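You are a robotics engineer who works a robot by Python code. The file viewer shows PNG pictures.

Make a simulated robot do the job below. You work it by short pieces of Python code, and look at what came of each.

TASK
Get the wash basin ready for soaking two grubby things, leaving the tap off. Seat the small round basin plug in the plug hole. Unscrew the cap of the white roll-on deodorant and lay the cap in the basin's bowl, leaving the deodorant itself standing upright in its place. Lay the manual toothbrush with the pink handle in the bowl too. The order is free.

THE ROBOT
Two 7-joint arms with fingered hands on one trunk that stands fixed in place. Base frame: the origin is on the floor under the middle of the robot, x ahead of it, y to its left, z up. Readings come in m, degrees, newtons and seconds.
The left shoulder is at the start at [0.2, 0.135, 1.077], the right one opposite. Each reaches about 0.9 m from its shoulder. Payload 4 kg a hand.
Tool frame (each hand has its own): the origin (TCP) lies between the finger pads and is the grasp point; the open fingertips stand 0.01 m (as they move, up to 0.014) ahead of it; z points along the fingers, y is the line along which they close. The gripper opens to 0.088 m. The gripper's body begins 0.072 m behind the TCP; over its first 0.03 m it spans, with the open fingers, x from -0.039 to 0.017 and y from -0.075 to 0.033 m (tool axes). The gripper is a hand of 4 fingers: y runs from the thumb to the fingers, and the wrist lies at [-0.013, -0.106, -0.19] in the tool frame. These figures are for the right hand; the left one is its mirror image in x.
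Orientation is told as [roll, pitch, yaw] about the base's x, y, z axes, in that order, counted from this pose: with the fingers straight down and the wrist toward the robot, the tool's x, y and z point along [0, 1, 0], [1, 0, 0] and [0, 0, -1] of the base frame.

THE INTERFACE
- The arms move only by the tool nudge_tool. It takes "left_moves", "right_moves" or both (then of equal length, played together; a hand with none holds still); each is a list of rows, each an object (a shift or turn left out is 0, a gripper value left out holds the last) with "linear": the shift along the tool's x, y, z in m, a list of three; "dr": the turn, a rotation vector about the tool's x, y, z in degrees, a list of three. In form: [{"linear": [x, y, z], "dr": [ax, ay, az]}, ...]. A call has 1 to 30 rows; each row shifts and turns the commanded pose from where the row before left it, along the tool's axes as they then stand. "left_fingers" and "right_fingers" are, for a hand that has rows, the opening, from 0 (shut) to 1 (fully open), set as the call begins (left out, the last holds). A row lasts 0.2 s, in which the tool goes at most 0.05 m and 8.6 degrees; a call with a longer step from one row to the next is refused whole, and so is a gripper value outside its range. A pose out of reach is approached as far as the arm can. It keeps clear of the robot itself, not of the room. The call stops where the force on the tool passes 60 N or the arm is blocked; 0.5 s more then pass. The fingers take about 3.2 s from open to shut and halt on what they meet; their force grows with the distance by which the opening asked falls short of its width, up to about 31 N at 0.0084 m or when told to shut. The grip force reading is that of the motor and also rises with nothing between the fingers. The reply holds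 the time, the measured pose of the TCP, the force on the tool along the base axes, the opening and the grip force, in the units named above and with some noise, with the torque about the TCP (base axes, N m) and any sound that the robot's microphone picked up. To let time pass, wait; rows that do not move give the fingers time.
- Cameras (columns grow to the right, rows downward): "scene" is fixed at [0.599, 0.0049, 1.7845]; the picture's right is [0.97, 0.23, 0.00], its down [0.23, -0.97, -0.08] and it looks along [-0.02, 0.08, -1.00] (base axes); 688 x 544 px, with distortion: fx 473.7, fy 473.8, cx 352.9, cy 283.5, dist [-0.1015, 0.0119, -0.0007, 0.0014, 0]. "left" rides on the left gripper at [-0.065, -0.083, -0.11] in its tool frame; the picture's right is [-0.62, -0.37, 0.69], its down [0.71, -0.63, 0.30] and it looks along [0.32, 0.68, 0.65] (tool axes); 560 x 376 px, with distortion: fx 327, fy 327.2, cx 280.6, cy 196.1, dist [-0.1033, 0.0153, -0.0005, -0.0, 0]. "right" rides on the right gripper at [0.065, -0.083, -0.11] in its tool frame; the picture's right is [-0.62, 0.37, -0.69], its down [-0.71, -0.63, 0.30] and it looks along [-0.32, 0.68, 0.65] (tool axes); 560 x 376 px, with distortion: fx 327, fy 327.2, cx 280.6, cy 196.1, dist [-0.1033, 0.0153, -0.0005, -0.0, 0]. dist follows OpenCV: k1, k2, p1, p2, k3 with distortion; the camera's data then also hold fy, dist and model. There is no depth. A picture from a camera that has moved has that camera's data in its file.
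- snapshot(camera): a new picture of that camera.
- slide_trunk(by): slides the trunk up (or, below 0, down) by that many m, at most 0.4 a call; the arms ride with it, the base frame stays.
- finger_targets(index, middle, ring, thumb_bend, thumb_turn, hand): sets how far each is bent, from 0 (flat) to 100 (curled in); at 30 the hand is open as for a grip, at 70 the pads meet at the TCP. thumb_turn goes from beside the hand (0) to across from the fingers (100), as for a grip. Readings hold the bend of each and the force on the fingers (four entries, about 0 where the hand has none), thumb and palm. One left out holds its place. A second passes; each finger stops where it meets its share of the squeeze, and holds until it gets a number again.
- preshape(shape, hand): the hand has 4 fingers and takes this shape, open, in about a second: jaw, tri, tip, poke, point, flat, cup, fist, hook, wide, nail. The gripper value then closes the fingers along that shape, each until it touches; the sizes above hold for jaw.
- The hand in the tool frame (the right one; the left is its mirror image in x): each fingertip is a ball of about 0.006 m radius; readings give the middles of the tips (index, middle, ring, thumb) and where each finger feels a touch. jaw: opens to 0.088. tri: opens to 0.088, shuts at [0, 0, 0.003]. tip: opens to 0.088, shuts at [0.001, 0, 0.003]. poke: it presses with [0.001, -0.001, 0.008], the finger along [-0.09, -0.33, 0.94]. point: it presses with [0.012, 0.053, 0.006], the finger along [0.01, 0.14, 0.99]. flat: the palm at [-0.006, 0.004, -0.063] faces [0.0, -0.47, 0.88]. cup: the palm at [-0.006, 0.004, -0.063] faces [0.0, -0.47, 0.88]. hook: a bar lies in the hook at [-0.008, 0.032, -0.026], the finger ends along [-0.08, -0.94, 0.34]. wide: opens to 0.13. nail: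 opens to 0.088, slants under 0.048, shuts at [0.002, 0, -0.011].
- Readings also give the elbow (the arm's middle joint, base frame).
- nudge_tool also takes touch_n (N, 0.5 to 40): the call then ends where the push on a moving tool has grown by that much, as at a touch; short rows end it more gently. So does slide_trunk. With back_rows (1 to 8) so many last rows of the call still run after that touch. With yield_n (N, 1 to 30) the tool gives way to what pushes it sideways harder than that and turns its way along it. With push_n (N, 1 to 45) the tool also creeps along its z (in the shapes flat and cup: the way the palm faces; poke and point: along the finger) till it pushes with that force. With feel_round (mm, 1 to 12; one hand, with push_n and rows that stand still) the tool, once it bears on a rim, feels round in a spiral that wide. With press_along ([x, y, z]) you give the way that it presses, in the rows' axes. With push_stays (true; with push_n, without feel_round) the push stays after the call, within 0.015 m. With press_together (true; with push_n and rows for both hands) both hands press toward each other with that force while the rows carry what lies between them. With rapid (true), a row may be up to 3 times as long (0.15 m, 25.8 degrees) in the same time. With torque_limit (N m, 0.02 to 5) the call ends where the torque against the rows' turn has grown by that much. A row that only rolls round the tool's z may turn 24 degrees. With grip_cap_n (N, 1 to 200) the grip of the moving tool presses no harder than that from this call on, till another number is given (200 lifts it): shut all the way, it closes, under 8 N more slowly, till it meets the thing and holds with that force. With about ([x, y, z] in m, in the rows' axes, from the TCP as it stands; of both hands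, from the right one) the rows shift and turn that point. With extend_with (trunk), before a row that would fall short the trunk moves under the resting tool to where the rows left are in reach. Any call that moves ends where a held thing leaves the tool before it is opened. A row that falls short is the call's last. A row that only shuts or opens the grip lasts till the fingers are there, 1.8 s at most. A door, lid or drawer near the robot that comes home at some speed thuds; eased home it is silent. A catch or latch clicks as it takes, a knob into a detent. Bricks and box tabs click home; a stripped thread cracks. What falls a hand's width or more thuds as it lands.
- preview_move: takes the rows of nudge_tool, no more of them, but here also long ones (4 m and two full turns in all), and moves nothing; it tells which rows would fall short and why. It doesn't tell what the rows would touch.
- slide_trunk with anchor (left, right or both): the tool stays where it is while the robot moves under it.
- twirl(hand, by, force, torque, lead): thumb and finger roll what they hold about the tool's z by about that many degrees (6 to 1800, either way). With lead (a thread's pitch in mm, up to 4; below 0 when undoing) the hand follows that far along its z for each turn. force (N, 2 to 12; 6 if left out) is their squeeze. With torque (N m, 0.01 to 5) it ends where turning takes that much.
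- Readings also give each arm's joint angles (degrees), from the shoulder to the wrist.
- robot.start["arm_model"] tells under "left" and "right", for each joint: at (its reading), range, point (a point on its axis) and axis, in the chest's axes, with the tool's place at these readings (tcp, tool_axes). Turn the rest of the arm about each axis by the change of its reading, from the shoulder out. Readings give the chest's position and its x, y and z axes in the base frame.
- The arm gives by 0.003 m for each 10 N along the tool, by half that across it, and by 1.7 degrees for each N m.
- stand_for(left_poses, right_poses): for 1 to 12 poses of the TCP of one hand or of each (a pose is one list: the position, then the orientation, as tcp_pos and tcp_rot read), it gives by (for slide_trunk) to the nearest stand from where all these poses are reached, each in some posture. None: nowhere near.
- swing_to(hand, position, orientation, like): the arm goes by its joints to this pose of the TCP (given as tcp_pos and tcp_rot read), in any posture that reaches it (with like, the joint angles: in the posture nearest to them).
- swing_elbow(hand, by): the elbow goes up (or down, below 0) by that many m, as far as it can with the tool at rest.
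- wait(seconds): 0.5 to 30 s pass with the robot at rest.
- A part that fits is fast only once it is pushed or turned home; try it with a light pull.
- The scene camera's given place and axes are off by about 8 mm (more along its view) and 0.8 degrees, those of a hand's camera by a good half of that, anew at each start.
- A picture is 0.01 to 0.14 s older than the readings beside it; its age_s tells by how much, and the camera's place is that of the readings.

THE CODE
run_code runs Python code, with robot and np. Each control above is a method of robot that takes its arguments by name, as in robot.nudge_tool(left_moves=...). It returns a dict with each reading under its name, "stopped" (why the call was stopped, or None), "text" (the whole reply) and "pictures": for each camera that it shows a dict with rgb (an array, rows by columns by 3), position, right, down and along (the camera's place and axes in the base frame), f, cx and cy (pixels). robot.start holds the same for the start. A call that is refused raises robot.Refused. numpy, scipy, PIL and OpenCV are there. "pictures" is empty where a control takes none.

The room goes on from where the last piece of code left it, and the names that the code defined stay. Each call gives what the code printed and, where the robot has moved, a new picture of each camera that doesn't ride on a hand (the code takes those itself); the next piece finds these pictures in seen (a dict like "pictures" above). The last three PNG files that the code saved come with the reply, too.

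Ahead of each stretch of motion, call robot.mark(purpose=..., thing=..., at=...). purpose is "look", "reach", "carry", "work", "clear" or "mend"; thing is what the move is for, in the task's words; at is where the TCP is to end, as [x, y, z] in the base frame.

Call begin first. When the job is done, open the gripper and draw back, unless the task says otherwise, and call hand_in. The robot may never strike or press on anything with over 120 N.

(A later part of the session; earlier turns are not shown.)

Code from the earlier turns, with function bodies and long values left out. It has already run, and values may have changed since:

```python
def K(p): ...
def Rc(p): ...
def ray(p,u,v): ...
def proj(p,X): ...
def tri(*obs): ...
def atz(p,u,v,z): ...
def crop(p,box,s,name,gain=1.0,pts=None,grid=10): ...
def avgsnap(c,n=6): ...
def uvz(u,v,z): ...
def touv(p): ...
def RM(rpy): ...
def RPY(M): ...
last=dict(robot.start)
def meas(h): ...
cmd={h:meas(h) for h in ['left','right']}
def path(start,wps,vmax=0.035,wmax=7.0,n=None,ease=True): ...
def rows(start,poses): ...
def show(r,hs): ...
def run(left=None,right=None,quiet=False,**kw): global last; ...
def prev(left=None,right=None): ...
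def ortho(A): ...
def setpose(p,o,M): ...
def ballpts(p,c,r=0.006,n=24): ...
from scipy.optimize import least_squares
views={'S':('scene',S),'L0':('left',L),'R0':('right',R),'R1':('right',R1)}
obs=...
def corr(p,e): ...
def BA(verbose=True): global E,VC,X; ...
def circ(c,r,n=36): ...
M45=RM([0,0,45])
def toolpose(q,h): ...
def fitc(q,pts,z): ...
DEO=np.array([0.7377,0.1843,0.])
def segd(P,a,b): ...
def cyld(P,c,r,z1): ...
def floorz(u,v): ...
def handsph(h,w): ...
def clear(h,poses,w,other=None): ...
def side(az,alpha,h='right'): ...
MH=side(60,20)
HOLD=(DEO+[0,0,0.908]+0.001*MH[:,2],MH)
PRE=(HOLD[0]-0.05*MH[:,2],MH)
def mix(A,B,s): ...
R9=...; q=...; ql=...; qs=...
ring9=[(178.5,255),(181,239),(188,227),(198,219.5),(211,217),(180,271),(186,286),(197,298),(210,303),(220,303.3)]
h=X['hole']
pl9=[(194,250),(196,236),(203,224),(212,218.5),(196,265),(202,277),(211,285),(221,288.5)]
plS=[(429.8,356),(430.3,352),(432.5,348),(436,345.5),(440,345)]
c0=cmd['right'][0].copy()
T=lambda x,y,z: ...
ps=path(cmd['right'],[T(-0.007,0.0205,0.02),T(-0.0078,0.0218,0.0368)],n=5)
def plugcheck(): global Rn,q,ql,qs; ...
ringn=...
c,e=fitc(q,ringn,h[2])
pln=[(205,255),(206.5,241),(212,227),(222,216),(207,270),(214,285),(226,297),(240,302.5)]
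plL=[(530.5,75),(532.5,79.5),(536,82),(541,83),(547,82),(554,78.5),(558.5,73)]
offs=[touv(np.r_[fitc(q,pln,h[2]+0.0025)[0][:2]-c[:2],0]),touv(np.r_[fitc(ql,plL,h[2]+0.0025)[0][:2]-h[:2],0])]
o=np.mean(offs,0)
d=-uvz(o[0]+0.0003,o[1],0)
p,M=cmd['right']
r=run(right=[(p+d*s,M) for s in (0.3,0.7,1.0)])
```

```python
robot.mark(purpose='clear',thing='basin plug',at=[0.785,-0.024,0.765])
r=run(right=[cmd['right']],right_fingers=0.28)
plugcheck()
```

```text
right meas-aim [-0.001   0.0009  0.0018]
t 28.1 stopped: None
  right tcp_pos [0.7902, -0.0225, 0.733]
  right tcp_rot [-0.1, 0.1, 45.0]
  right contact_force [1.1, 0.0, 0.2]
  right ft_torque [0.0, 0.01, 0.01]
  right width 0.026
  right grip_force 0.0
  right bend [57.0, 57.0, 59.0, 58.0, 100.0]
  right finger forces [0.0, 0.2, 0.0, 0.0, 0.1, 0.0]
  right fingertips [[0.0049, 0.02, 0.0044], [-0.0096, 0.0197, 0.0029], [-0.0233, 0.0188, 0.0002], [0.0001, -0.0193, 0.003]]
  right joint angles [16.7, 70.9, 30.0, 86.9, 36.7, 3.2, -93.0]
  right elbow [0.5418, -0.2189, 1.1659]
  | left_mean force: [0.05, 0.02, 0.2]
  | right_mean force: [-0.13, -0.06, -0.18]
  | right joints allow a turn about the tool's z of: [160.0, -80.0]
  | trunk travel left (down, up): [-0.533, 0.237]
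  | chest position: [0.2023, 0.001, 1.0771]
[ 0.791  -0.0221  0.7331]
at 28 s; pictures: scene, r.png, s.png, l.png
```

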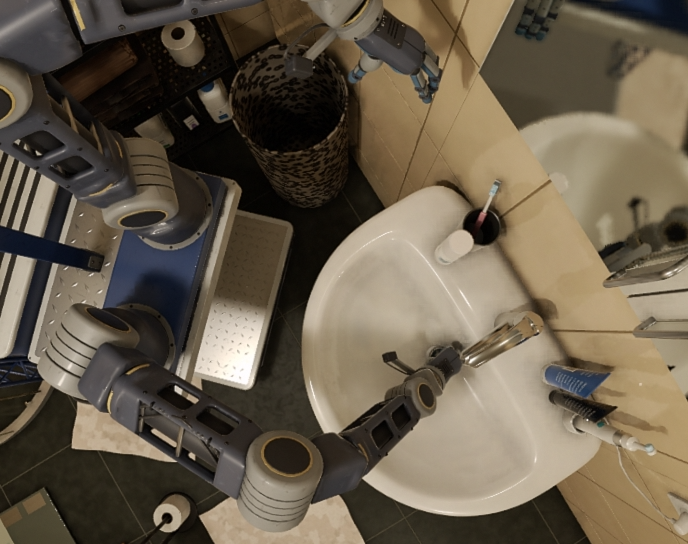

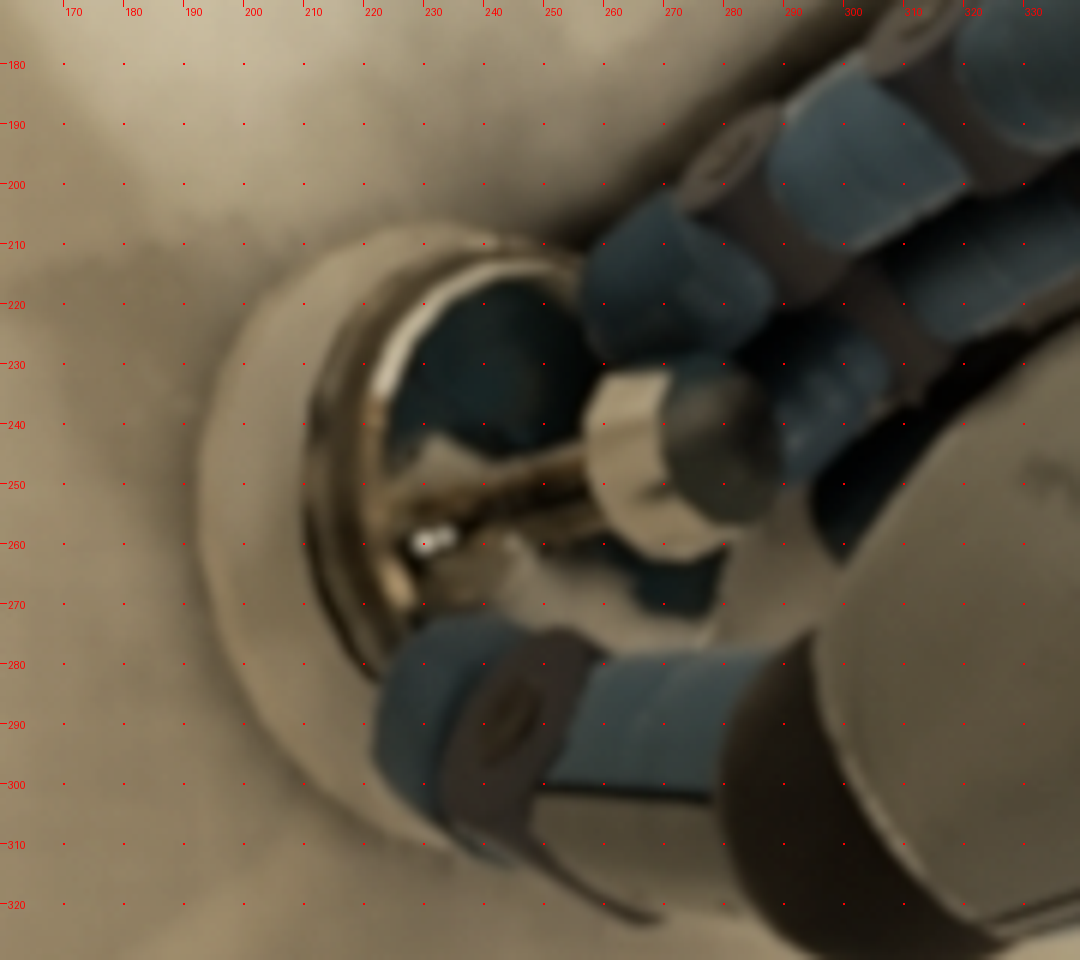

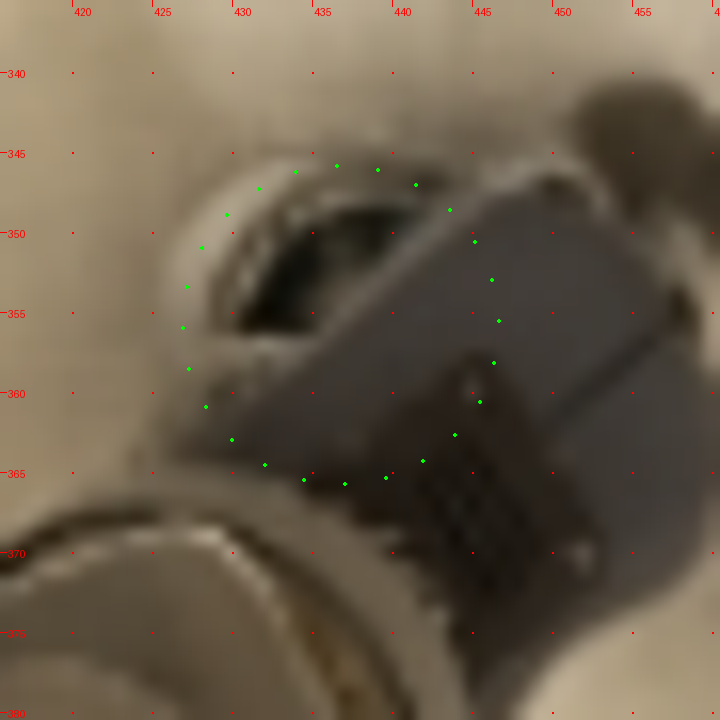

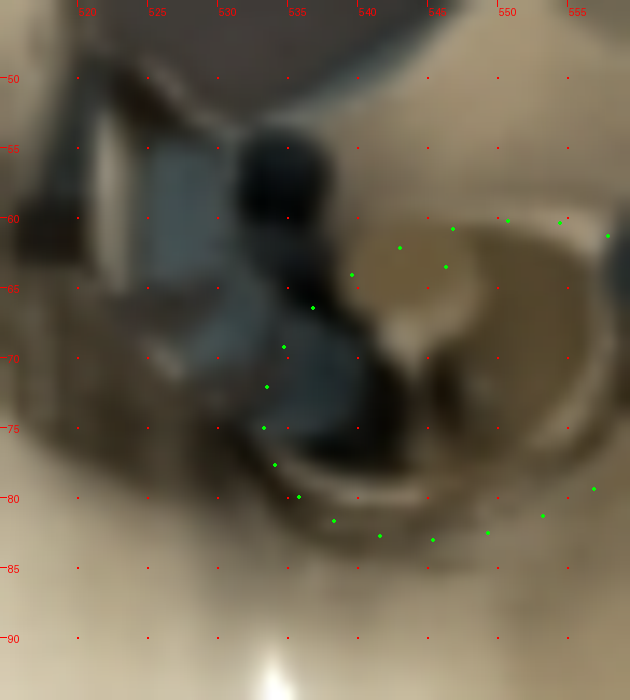

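```python
plugcheck()
ringn=[(192.3,255),(194.5,237),(202,221),(214,210.5),(231,206.3),(195,276),(203,293),(216,305),(228,310)]
c,e=fitc(q,ringn,h[2]); print(c,e)
pln=[(211,252),(212,238),(217,224),(227,214),(213,267),(219,279)]
plL=[(532,75),(534,79.5),(537,82),(542,83),(548,82),(554,79),(559,73)]
offs=[touv(np.r_[fitc(q,pln,h[2]+0.0025)[0][:2]-c[:2],0]),touv(np.r_[fitc(ql,plL,h[2]+0.0025)[0][:2]-h[:2],0])]
print(offs)
views['R11']=('right',Rn); obs['hole']['R11']=tuple(proj(q,[c[0],c[1],h[2]])[0]); obs['knob11']={'L0':(543.3,63.5),'R11':(279.8,242.5)}
BA(False); h=X['hole']; p,M=toolpose(VC['R11'],'right'); print(touv(X['knob11']-h), M.T@(X['knob11']-p))
```

```text
[ 0.791  -0.0221  0.7331]
[ 0.7961 -0.02    0.0272] 0.000553419941509644
[array([ 0.0048, -0.0028,  0.    ]), array([0.0041, 0.0008, 0.    ])]
[ 0.0044 -0.0013  0.0266] [-0.0033  0.0094 -0.0022]
at 28 s; pictures: r.png, s.png, l.png
```

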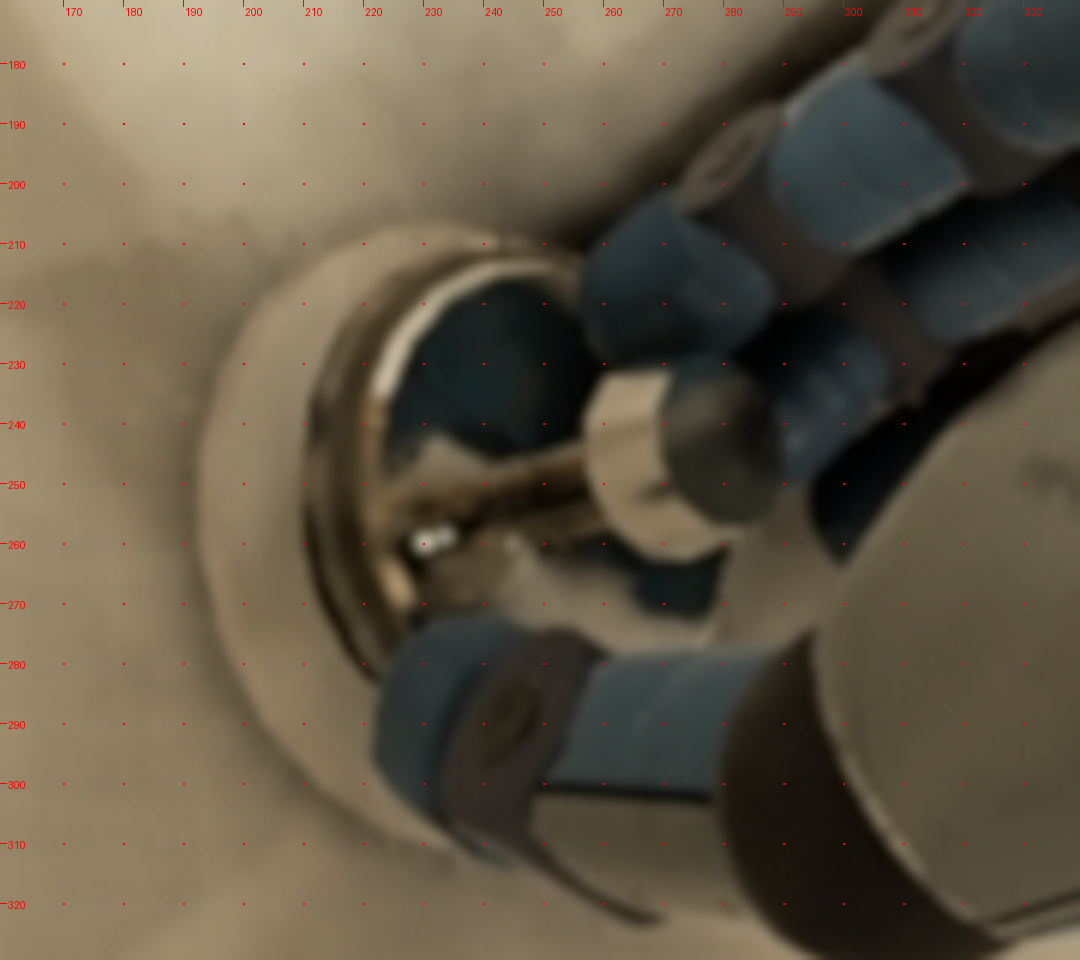

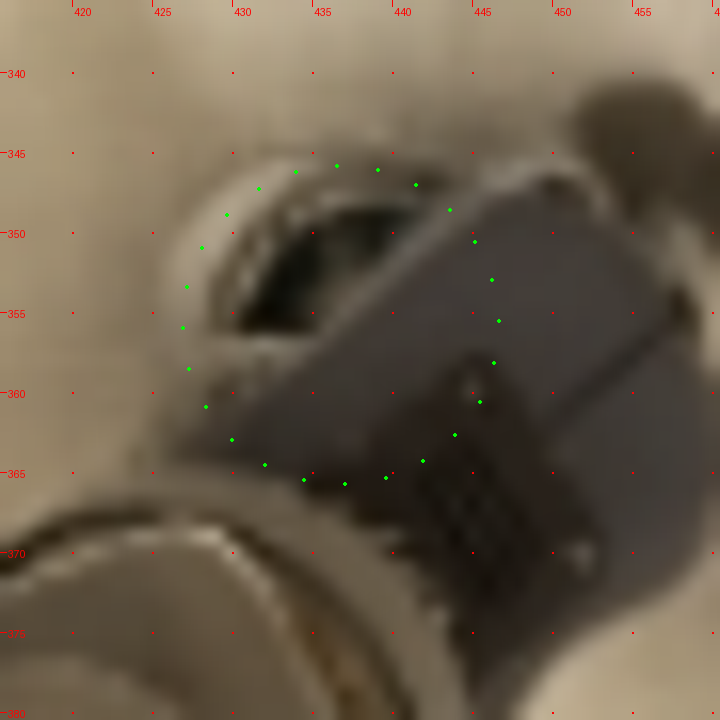

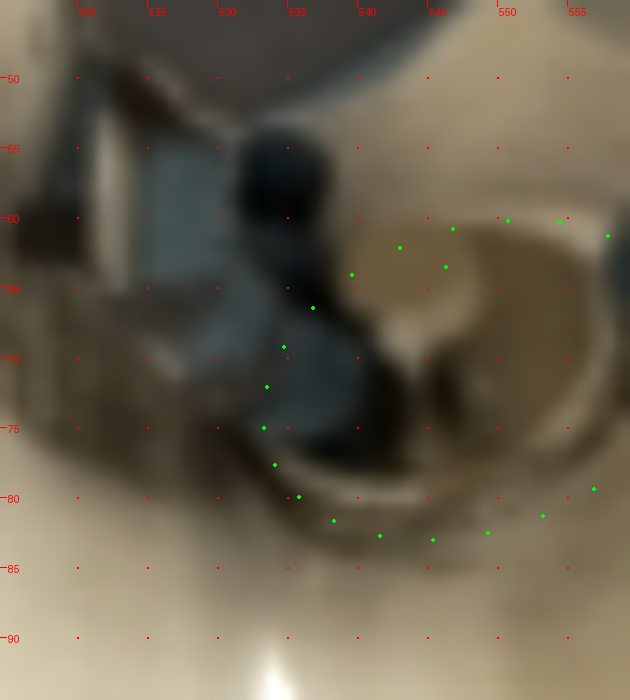

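```python
robot.mark(purpose='mend',thing='basin plug',at=[0.786,-0.025,0.76])
p,M=cmd['right']; d=uvz(-0.005,0.0015,0)
ps=[(p+d*s,M) for s in (0.3,0.7,1.0)]+[(p+d+[0,0,z],M) for z in (0.002,0.006,0.012,0.02,0.027)]
r=run(right=ps)
plugcheck()
```

```text
right meas-aim [-0.0012 -0.0007  0.0005]
t 30.2 stopped: None
  right tcp_pos [0.7854, -0.0266, 0.7587]
  right tcp_rot [-0.1, 0.1, 45.0]
  right contact_force [0.8, -0.3, -0.4]
  right ft_torque [0.03, -0.02, -0.01]
  right width 0.0245
  right grip_force 0.1
  right bend [58.0, 59.0, 59.0, 58.0, 100.0]
  right finger forces [0.0, 0.0, 0.1, 0.0, 0.1, 0.1]
  right fingertips [[0.0046, 0.0188, 0.004], [-0.0086, 0.0177, 0.0029], [-0.0233, 0.0188, 0.0002], [0.0001, -0.0193, 0.003]]
  right joint angles [17.0, 66.8, 29.6, 89.9, 36.9, 4.1, -91.4]
  right elbow [0.5349, -0.2181, 1.1876]
  | right joints allow a turn about the tool's z of: [170.0, -90.0]
  | trunk travel left (down, up): [-0.533, 0.237]
  | chest position: [0.2023, 0.001, 1.0771]
[ 0.7867 -0.0252  0.7594]
at 30 s; pictures: scene, r.png, s.png, l.png
```

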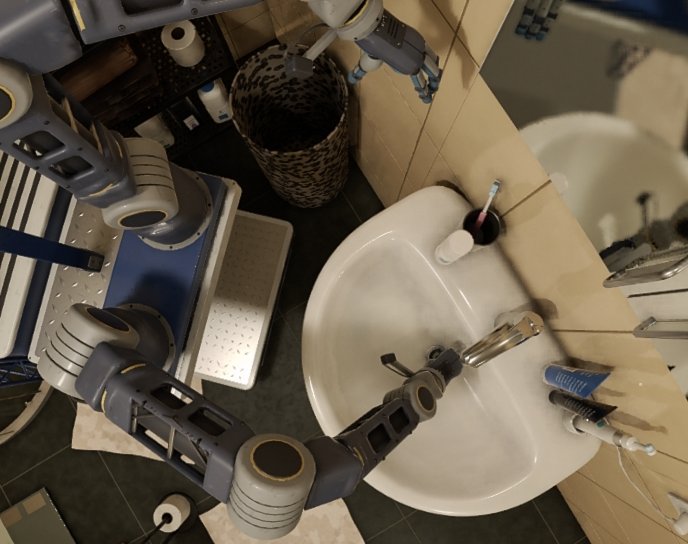

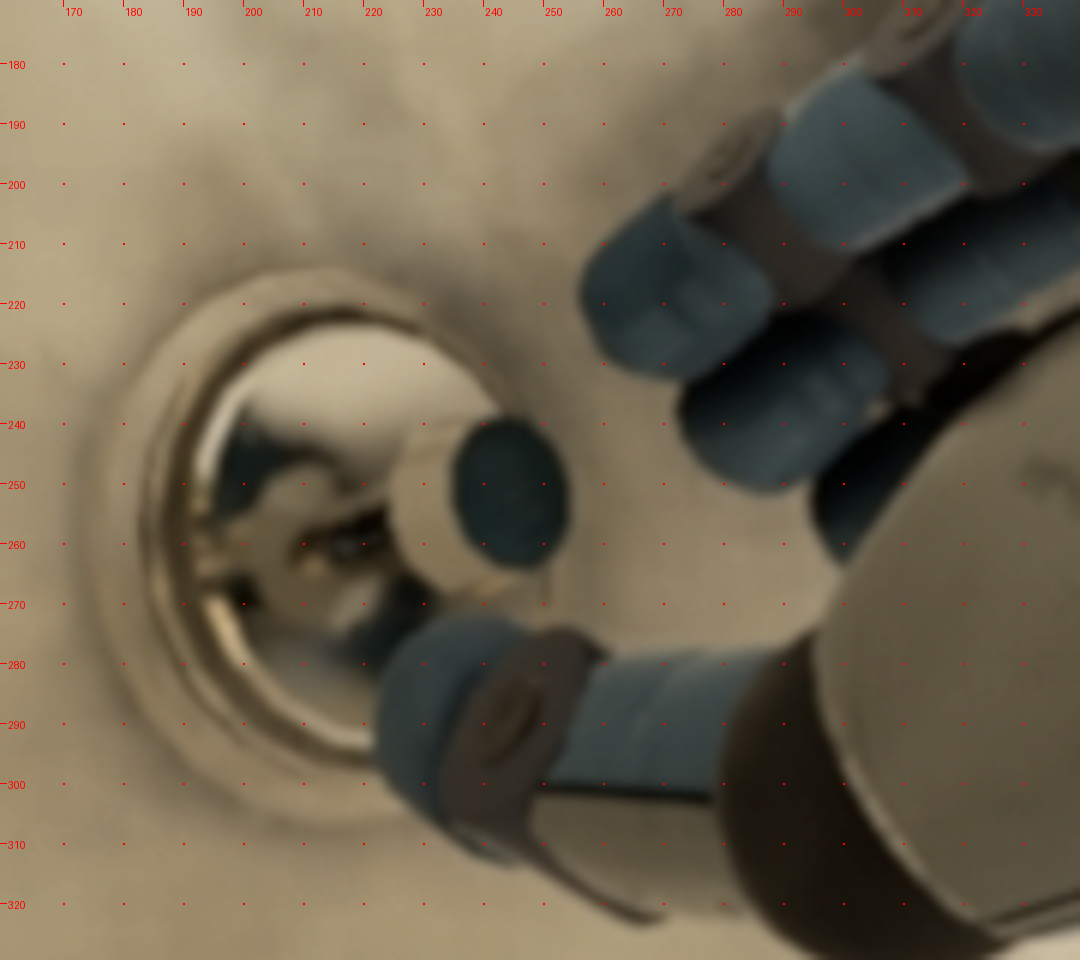

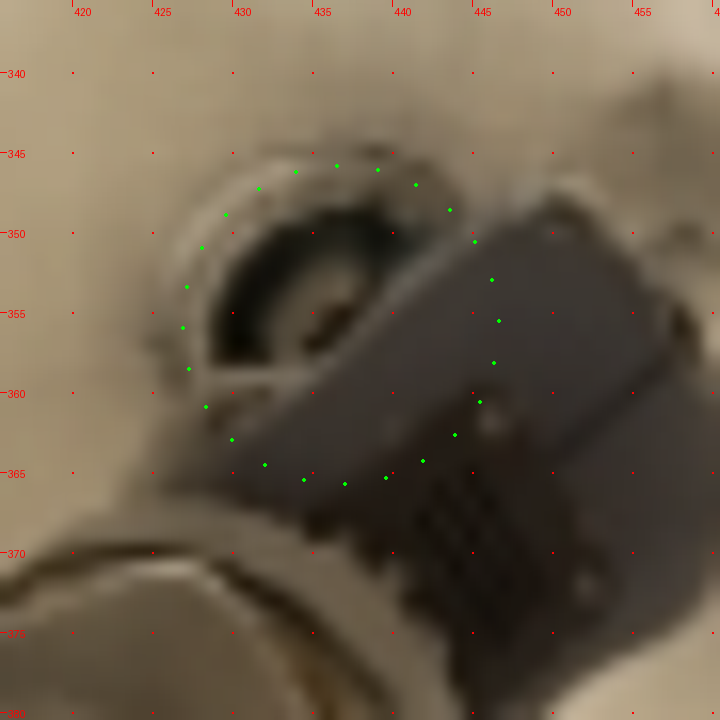

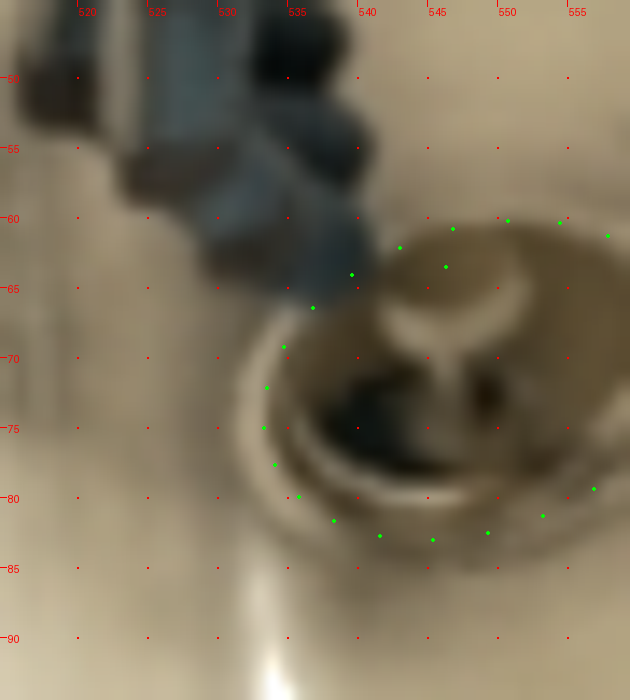

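```python
cmd['right']=(np.array([0.786,-0.0259,0.759]),M45)
print(last['left_tcp_pos'],last['left_tcp_rot'],toolpose(VC['L0'],'left')[0])
robot.mark(purpose='reach',thing='roll-on deodorant and its cap',at=[float(a) for a in HOLD[0].round(3)])
last=robot.preshape(shape='tri',hand='left'); show(last,['left'])
cmd['left']=((meas('left')[0]+toolpose(VC['L0'],'left')[0])/2,RM([0,0,0]))
WR=[(uvz(0.503,-0.54,0.82),mix(M45,MH,0.2)),(uvz(0.535,-0.455,0.905),mix(M45,MH,0.75)),PRE]
pr=path(cmd['right'],WR); n=len(pr)
LH=(DEO+[0,0,1.03],RM([0,0,-40]))
pl=path(cmd['left'],[(uvz(0.635,-0.34,1.085),RM([0,0,-30])),LH],n=n)
clear('right',pr,0.04); clear('left',pl,0.08,('right',pr,0.07)); pv=prev(left=pl,right=pr)
if 'every row is in reach' in pv['text']:
    r=run(left=pl,right=pr,left_fingers=0.72,right_fingers=0.76)
    RA=avgsnap('right'); LA=avgsnap('left')
    pts=circ(X['cap'],0.0205)+circ(DEO+[0,0,0.954],0.0205)+circ(DEO+[0,0,0.847],0.0205)+[X['pink'],X['head']]
    crop(corr(RA,E['right']),(0,0,560,376),2,'r.png',1.3,grid=20,pts=pts)
    crop(corr(LA,E['left']),(0,0,560,376),2,'l.png',1.4,grid=20,pts=pts)
```

```text
[0.5643, 0.3205, 1.2028] [0.1, 0.1, 0.0] [0.5652 0.3189 1.2018]
t 31.1 stopped: None
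  left tcp_pos [0.5643, 0.3205, 1.2028]
  left tcp_rot [0.1, 0.1, 0.0]
  left contact_force [0.0, -0.2, 0.0]
  left ft_torque [-0.01, 0.02, 0.0]
  left width 0.0865
  left grip_force 0.0
  left bend [31.0, 30.0, 92.0, 30.0, 97.0]
  left finger forces [0.0, 0.0, 0.1, 0.0, 0.0, 0.0]
  left fingertips [[-0.0076, 0.049, 0.0022], [0.0067, 0.0501, 0.0031], [0.0214, -0.0062, -0.0419], [0.0003, -0.0502, 0.0011]]
  left joint angles [29.7, -5.0, -7.4, 109.7, 28.4, 48.0, -51.3]
  left elbow [0.2025, 0.1439, 1.4409]
  | trunk travel left (down, up): [-0.533, 0.237]
  | chest position: [0.2023, 0.001, 1.0771]
right {'wall': (0.131, 'tip', 16), 'basin': (0.026, 'fing', 0), 'spout': (0.036, 'fing', 6), 'lever': (0.066, 'palm', 6), 'tap': (0.082, 'fing', 0), 'deo': (0.021, 'tip', 16), 'cup': (0.061, 'tip', 16), 'brush': (0.117, 'tip', 16), 'plug': (0.022, 'tip', 0)}
left {'wall': (0.043, 'wrist', 16), 'basin': (0.174, 'tip', 16), 'spout': (0.158, 'tip', 16), 'lever': (0.128, 'tip', 16), 'tap': (0.113, 'tip', 16), 'deo': (0.031, 'ttip', 16), 'cup': (0.073, 'tip', 16), 'brush': (0.088, 'ttip', 16), 'plug': (0.328, 'tip', 16), 'other': (0.086, 'tip', 16)}
every row is in reach
left fingertips at the last pose, as now bent (base frame): [[0.769, 0.148, 1.03], [0.779, 0.159, 1.029], [0.745, 0.205, 1.075], [0.697, 0.217, 1.031]]
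right fingertips at the last pose, as now bent (base frame): [[0.734, 0.141, 0.927], [0.73, 0.137, 0.914], [0.727, 0.13, 0.902], [0.7, 0.158, 0.923]]
left meas-aim [-0.0023  0.0013  0.0009]
right meas-aim [-0.0008  0.0007 -0.0002]
t 35.6 stopped: None
  left tcp_pos [0.7354, 0.1856, 1.0309]
  left tcp_rot [0.0, 0.1, -39.8]
  left contact_force [-0.4, -0.3, -1.0]
  left ft_torque [-0.02, 0.01, -0.01]
  left width 0.0649
  left grip_force 0.0
  left bend [41.0, 41.0, 95.0, 40.0, 99.0]
  left finger forces [0.1, 0.0, 0.0, 0.1, 0.0, 0.0]
  left fingertips [[-0.0074, 0.0378, 0.0039], [0.0069, 0.0363, 0.0029], [0.0213, -0.0065, -0.0456], [0.0001, -0.0382, 0.0038]]
  left joint angles [20.8, 27.4, 7.0, 98.7, 43.9, 39.8, -86.1]
  left elbow [0.3863, 0.2006, 1.3798]
  right tcp_pos [0.7139, 0.1451, 0.9246]
  right tcp_rot [70.0, -0.1, -30.0]
  right contact_force [-0.2, -1.0, 0.1]
  right ft_torque [-0.03, 0.03, 0.0]
  right width 0.0682
  right grip_force 0.1
  right bend [39.0, 40.0, 40.0, 39.0, 99.0]
  right finger forces [0.0, 0.0, 0.0, 0.0, 0.0, 0.0]
  right fingertips [[0.0063, 0.0409, 0.0038], [-0.0089, 0.0383, 0.0034], [-0.023, 0.0396, 0.0005], [-0.0002, -0.0408, 0.0028]]
  right joint angles [30.9, 105.7, 82.4, 124.1, 0.0, -74.2, -19.9]
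  right elbow [0.5149, -0.2812, 0.9774]
  | left joints allow a turn about the tool's z of: [120.0, -200.0]
  | right joints allow a turn about the tool's z of: [230.0, -340.0]
  | trunk travel left (down, up): [-0.533, 0.237]
  | chest position: [0.2023, 0.0008, 1.0765]
at 36 s; pictures: scene, r.png, l.png
```

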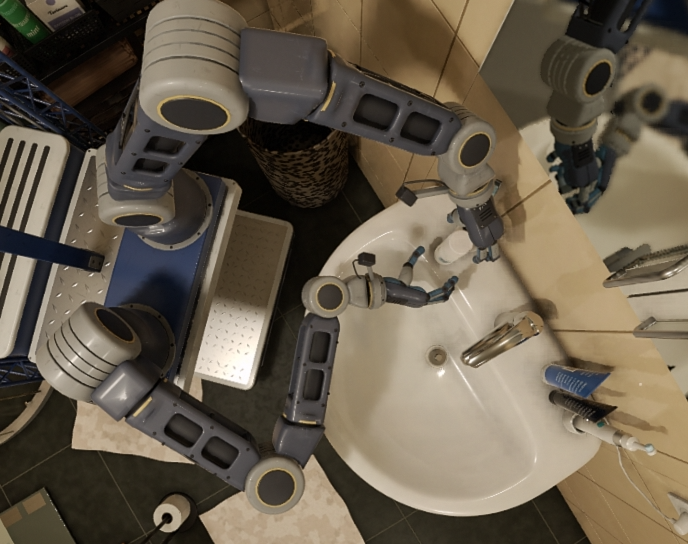

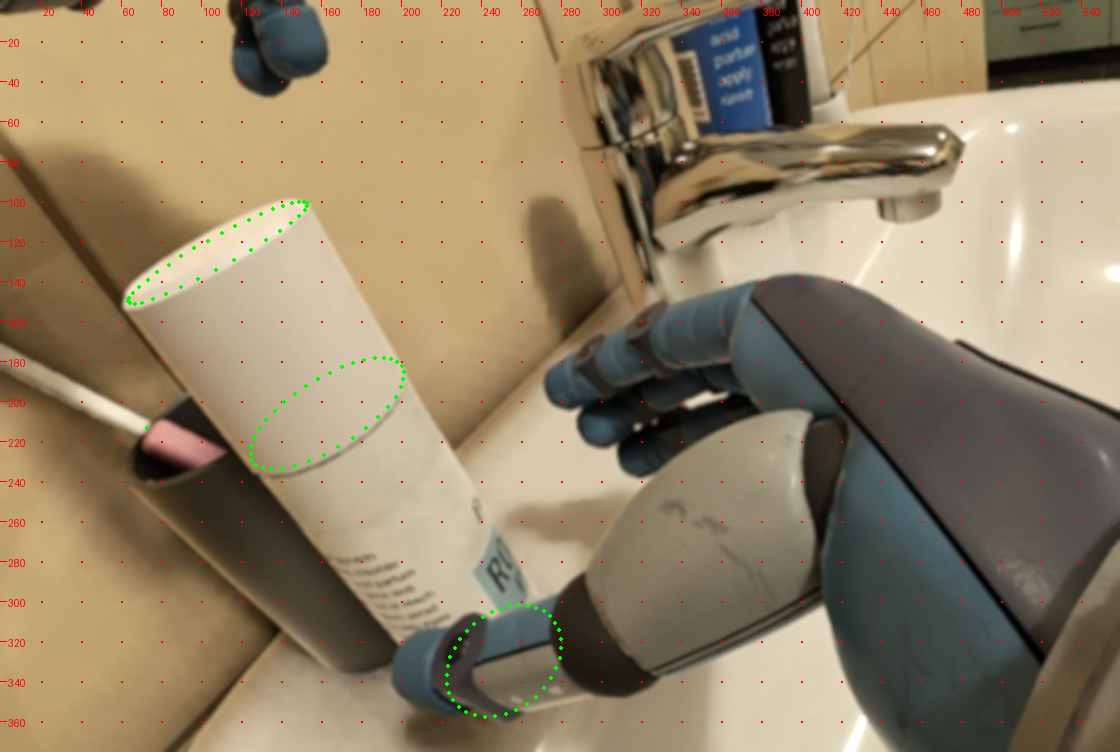

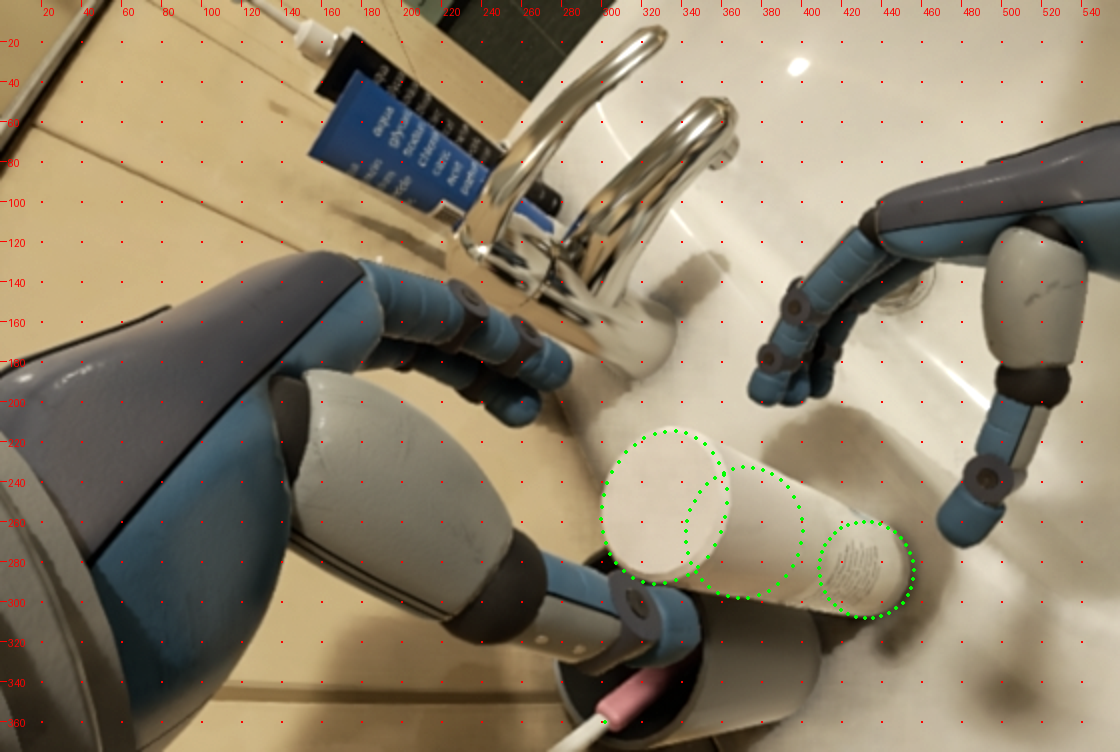

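```python
views['RA']=('right',RA); views['LA']=('left',LA)
qa=corr(LA,E['left']); qb=corr(RA,E['right'])
crop(qa,(270,195,470,376),5,'l.png',1.4,pts=circ(X['cap'],0.021))
crop(qb,(0,80,220,260),5,'r.png',1.2,pts=circ(X['cap'],0.021))
print(proj(qa,[X['cap'],X['pink']]),proj(qb,[X['cap'],X['pink']]))
```

```text
[[329.3336 252.1754]
 [301.8642 360.4554]] [[109.0308 124.0945]
 [ 73.2314 213.2872]]
at 36 s; pictures: l.png, r.png
```

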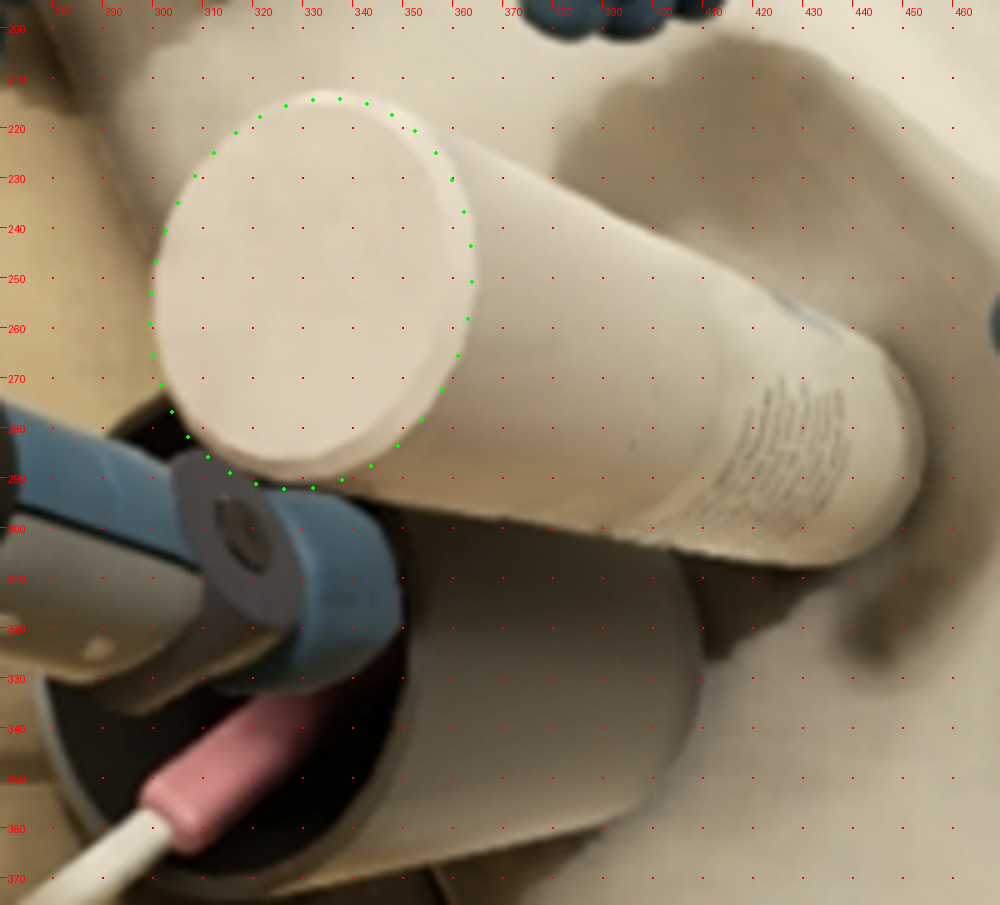

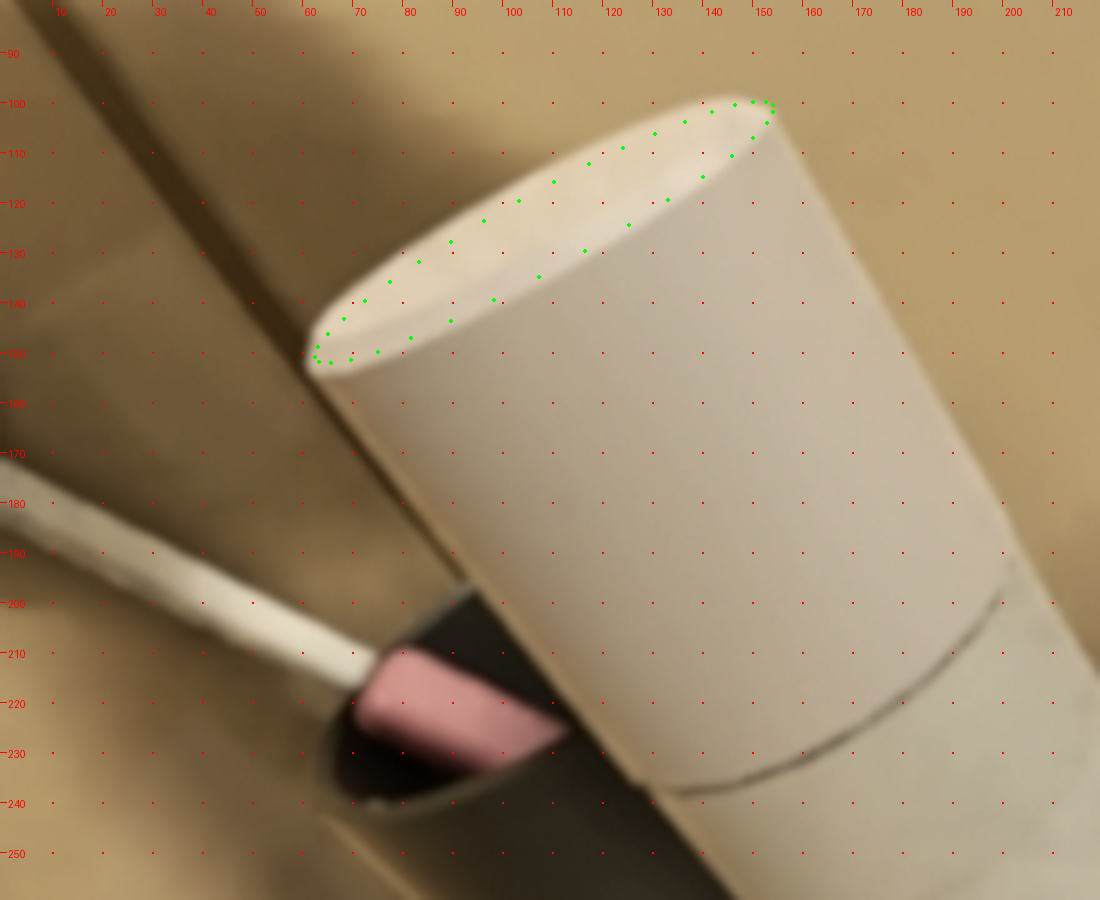

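```python
obs['cap']['LA']=(329.3,250.6,1.0); obs['cap']['RA']=(108.3,124,1.2)
obs['pink']['LA']=(302,359.7,1.0); obs['pink']['RA']=(73.5,214.3,1.0)
BA(False); print(X['cap'],X['pink'],X['head'],E)
DEO=np.r_[X['cap'][:2],0]
pL,ML=toolpose(VC['LA'],'left'); pR,MR=toolpose(VC['RA'],'right')
print(pL,RPY(ML),cmd['left'][0]); print(pR,RPY(MR),cmd['right'][0])
cmd['left']=((2*pL+meas('left')[0])/3,cmd['left'][1]); cmd['right']=((2*pR+meas('right')[0])/3,cmd['right'][1])
HOLD=(DEO+[0,0,0.908]+0.001*MH[:,2],MH)
CAPG=(DEO+[0,0,0.9855],RM([0,0,-40]))
r=run(left=path(cmd['left'],[CAPG],n=5),right=path(cmd['right'],[HOLD],n=5),left_fingers=0.62,right_fingers=0.66,quiet=True)
print(r['stopped'],r['left_finger forces'],r['right_finger forces'])
if max(r['left_finger forces']+r['right_finger forces'])<1:
    r=run(right=[cmd['right']],right_fingers=0.0,grip_cap_n=200)
def both(pts=None):
    global RB,LB
    RB=avgsnap('right'); LB=avgsnap('left')
    if pts is None: pts=circ(X['cap'],0.021)+circ(DEO+[0,0,0.953],0.021)+circ(DEO+[0,0,0.847],0.0205)
    crop(corr(RB,E['right']),(0,0,560,376),2,'r.png',1.3,grid=20,pts=pts)
    crop(corr(LB,E['left']),(0,0,560,376),2,'l.png',1.4,grid=20,pts=pts)
both()
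```

```text
[0.737  0.1839 0.9981] [0.774  0.2566 0.953 ] [0.7703 0.2946 1.024 ] {'scene': array([-0.0042, -0.0021, -0.0051,  0.0022, -0.0023, -0.0105]), 'left': array([ 0.0012,  0.0073, -0.0013, -0.0004,  0.0021,  0.0009]), 'right': array([ 0.0029,  0.002 ,  0.0034, -0.0002, -0.0031, -0.0024])}
[0.7364 0.1854 1.0308] [  0.057    0.0216 -39.8991] [0.7377 0.1843 1.03  ]
[0.7138 0.1454 0.9245] [ 69.9991  -0.0232 -30.1484] [0.7147 0.1444 0.9248]
left meas-aim [0.0005 0.0002 0.0027]
right meas-aim [ 0.0014 -0.0012  0.    ]
None [0.0, 0.1, 0.0, 0.0, 0.0, 0.1] [0.1, 0.1, 0.1, 0.1, 0.0, 0.0]
right meas-aim [ 0.001   0.0011 -0.0015]
t 39.0 stopped: None
  right tcp_pos [0.7385, 0.1859, 0.9062]
  right tcp_rot [69.9, -0.1, -30.0]
  right contact_force [0.4, -0.7, -0.3]
  right ft_torque [-0.05, 0.0, 0.0]
  right width 0.0274
  right grip_force 31.0
  right bend [58.0, 57.0, 57.0, 55.0, 99.0]
  right finger forces [15.3, 9.5, 4.4, 0.0, 29.8, 0.1]
  right fingertips [[0.009, 0.0178, 0.0026], [-0.0094, 0.0204, 0.003], [-0.0234, 0.0206, -0.0001], [0.0022, -0.0259, 0.0037]]
  right joint angles [23.0, 100.5, 78.3, 114.8, 0.2, -71.6, -11.3]
  right elbow [0.5397, -0.2411, 1.0035]
  | left_mean force: [-0.07, -0.18, 0.1]
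  | right_mean force: [0.05, -0.06, -0.13]
  | right_touch: [[0.009, 0.017, 0.0024], [-0.0088, 0.0179, 0.0025], [-0.0215, 0.0167, 0.0], [0.0021, -0.0235, 0.0017]]
  | right joints allow a turn about the tool's z of: [220.0, -340.0]
  | trunk travel left (down, up): [-0.533, 0.237]
  | chest position: [0.2023, 0.0008, 1.077]
at 39 s; pictures: scene, r.png, l.png
```

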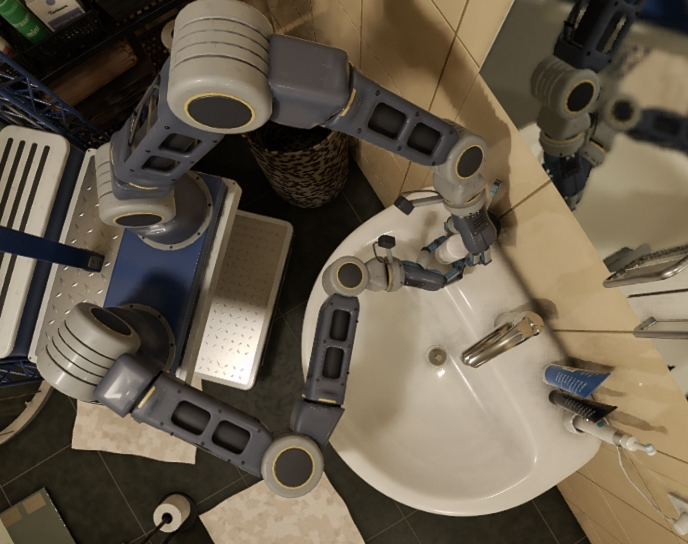

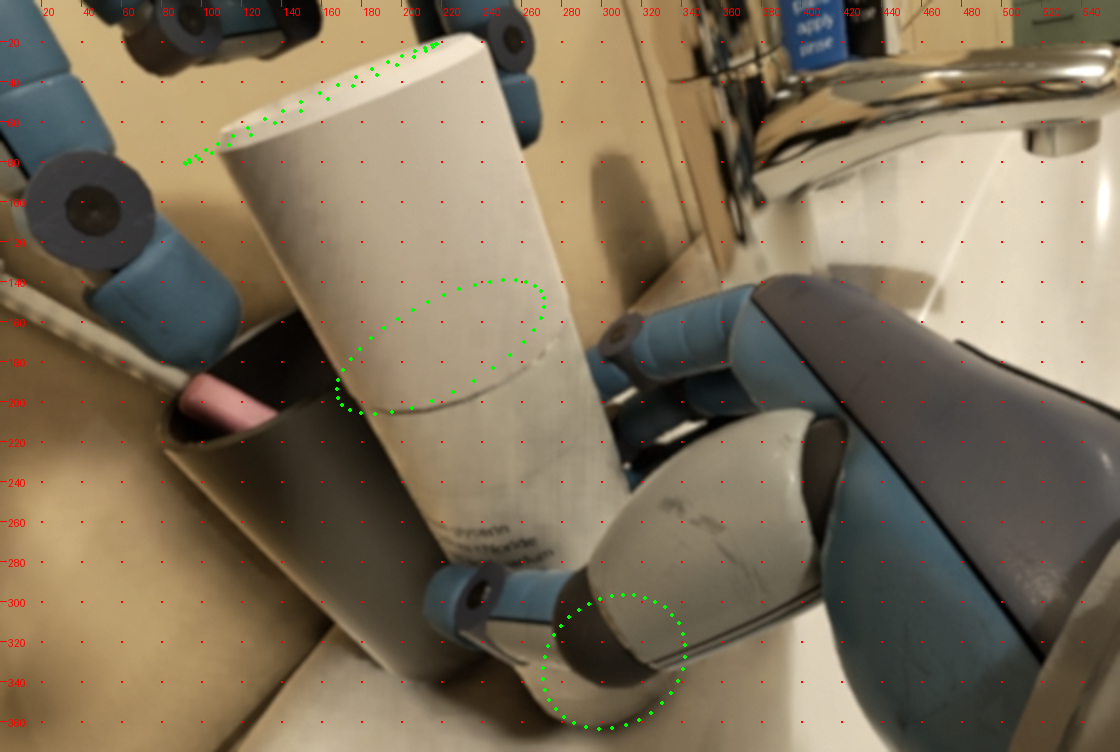

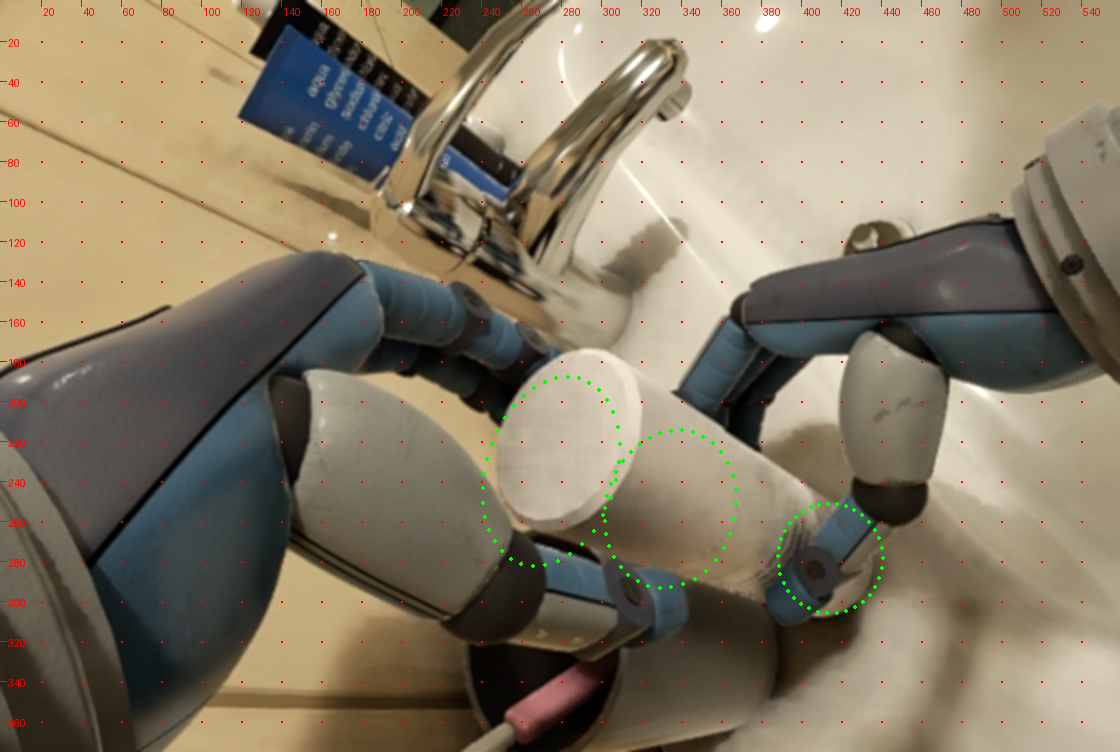

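```python
from scipy.ndimage import map_coordinates, gaussian_filter
def edge(q,a,b,n=6,w=7):
    g=gaussian_filter(q['rgb'].astype(float),(0.8,0.8,0)); a=np.array(a,float);b=np.array(b,float); d=(b-a)/np.linalg.norm(b-a); nn=np.array([-d[1],d[0]]); out=[]
    s=np.arange(-w,w+.01,0.25)
    for t in np.linspace(0,1,n):
        c=a+t*(b-a); prof=0
        for k in (-2,0,2):
            P=c+k*d+s[:,None]*nn; prof=prof+np.array([map_coordinates(g[...,ch],[P[:,1],P[:,0]],order=3,mode='nearest') for ch in range(3)])
        gr=np.linalg.norm(np.gradient(prof,axis=1),axis=0); out.append(c+s[gr.argmax()]*nn)
    return np.array(out)
def fitaxis(sets,r0=0.0208):
    rays=[ray(q,*p) for q,P in sets for p in P]
    def f(x):
        a=np.r_[x[:2],0.847]; b=np.r_[x[2:4],0.998]; d=(b-a)/np.linalg.norm(b-a)
        return np.r_[[abs((a-o)@np.cross(d,e)/np.linalg.norm(np.cross(d,e)))-x[4] for o,e in rays],(x[4]-r0)]
    s=least_squares(f,np.r_[DEO[:2],DEO[:2],r0],loss='soft_l1',f_scale=0.0005,x_scale=0.001); return s.x,s.fun
qa=corr(LB,E['left']); qb=corr(RB,E['right'])
sets=[(qb,edge(qb,(114,83),(215,262))),(qb,edge(qb,(262,85),(304,220))),(qb,edge(qb,(259,338),(264,347),2,4)),(qa,edge(qa,(315,183),(405,240))),(qa,edge(qa,(276,266),(378,295)))]
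x,res=fitaxis(sets); print(x,res.round(4))
a=np.r_[x[:2],0.847]; b=np.r_[x[2:4],0.998]; d=(b-a)/np.linalg.norm(b-a); print('tilt',np.degrees(np.arccos(d[2])),d)
print(toolpose(qa,'left')[0],toolpose(qb,'right')[0],cmd['left'][0],cmd['right'][0])
def circ3(c,d,r,n=36):
    e=np.cross(d,[0.31,0.7,0.1]); e/=np.linalg.norm(e); f=np.cross(d,e); return [c+r*(e*np.cos(t)+f*np.sin(t)) for t in np.linspace(0,2*np.pi,n,endpoint=False)]
pts=circ3(a,d,x[4])+circ3(b,d,x[4])+circ3(b-0.045*d,d,x[4])
crop(qb,(0,0,560,376),2,'r.png',1.3,grid=20,pts=pts); crop(qa,(0,0,560,376),2,'l.png',1.4,grid=20,pts=pts)
```

```text
[0.7373 0.1868 0.7329 0.1769 0.0209] [-0.0001 -0.0004  0.0005  0.0004 -0.0001  0.0003  0.0002  0.0002  0.0003 -0.0002  0.      0.0003  0.0002  0.     -0.0002  0.0006 -0.     -0.0005 -0.0002
 -0.0004  0.0018  0.0003 -0.0002 -0.0008 -0.0006 -0.0003  0.0001]
tilt 4.111670817262861 [-0.0295 -0.0653  0.9974]
[0.7385 0.1846 0.986 ] [0.7386 0.1846 0.9062] [0.737  0.1839 0.9855] [0.7375 0.1848 0.9077]
at 39 s; pictures: r.png, l.png
```

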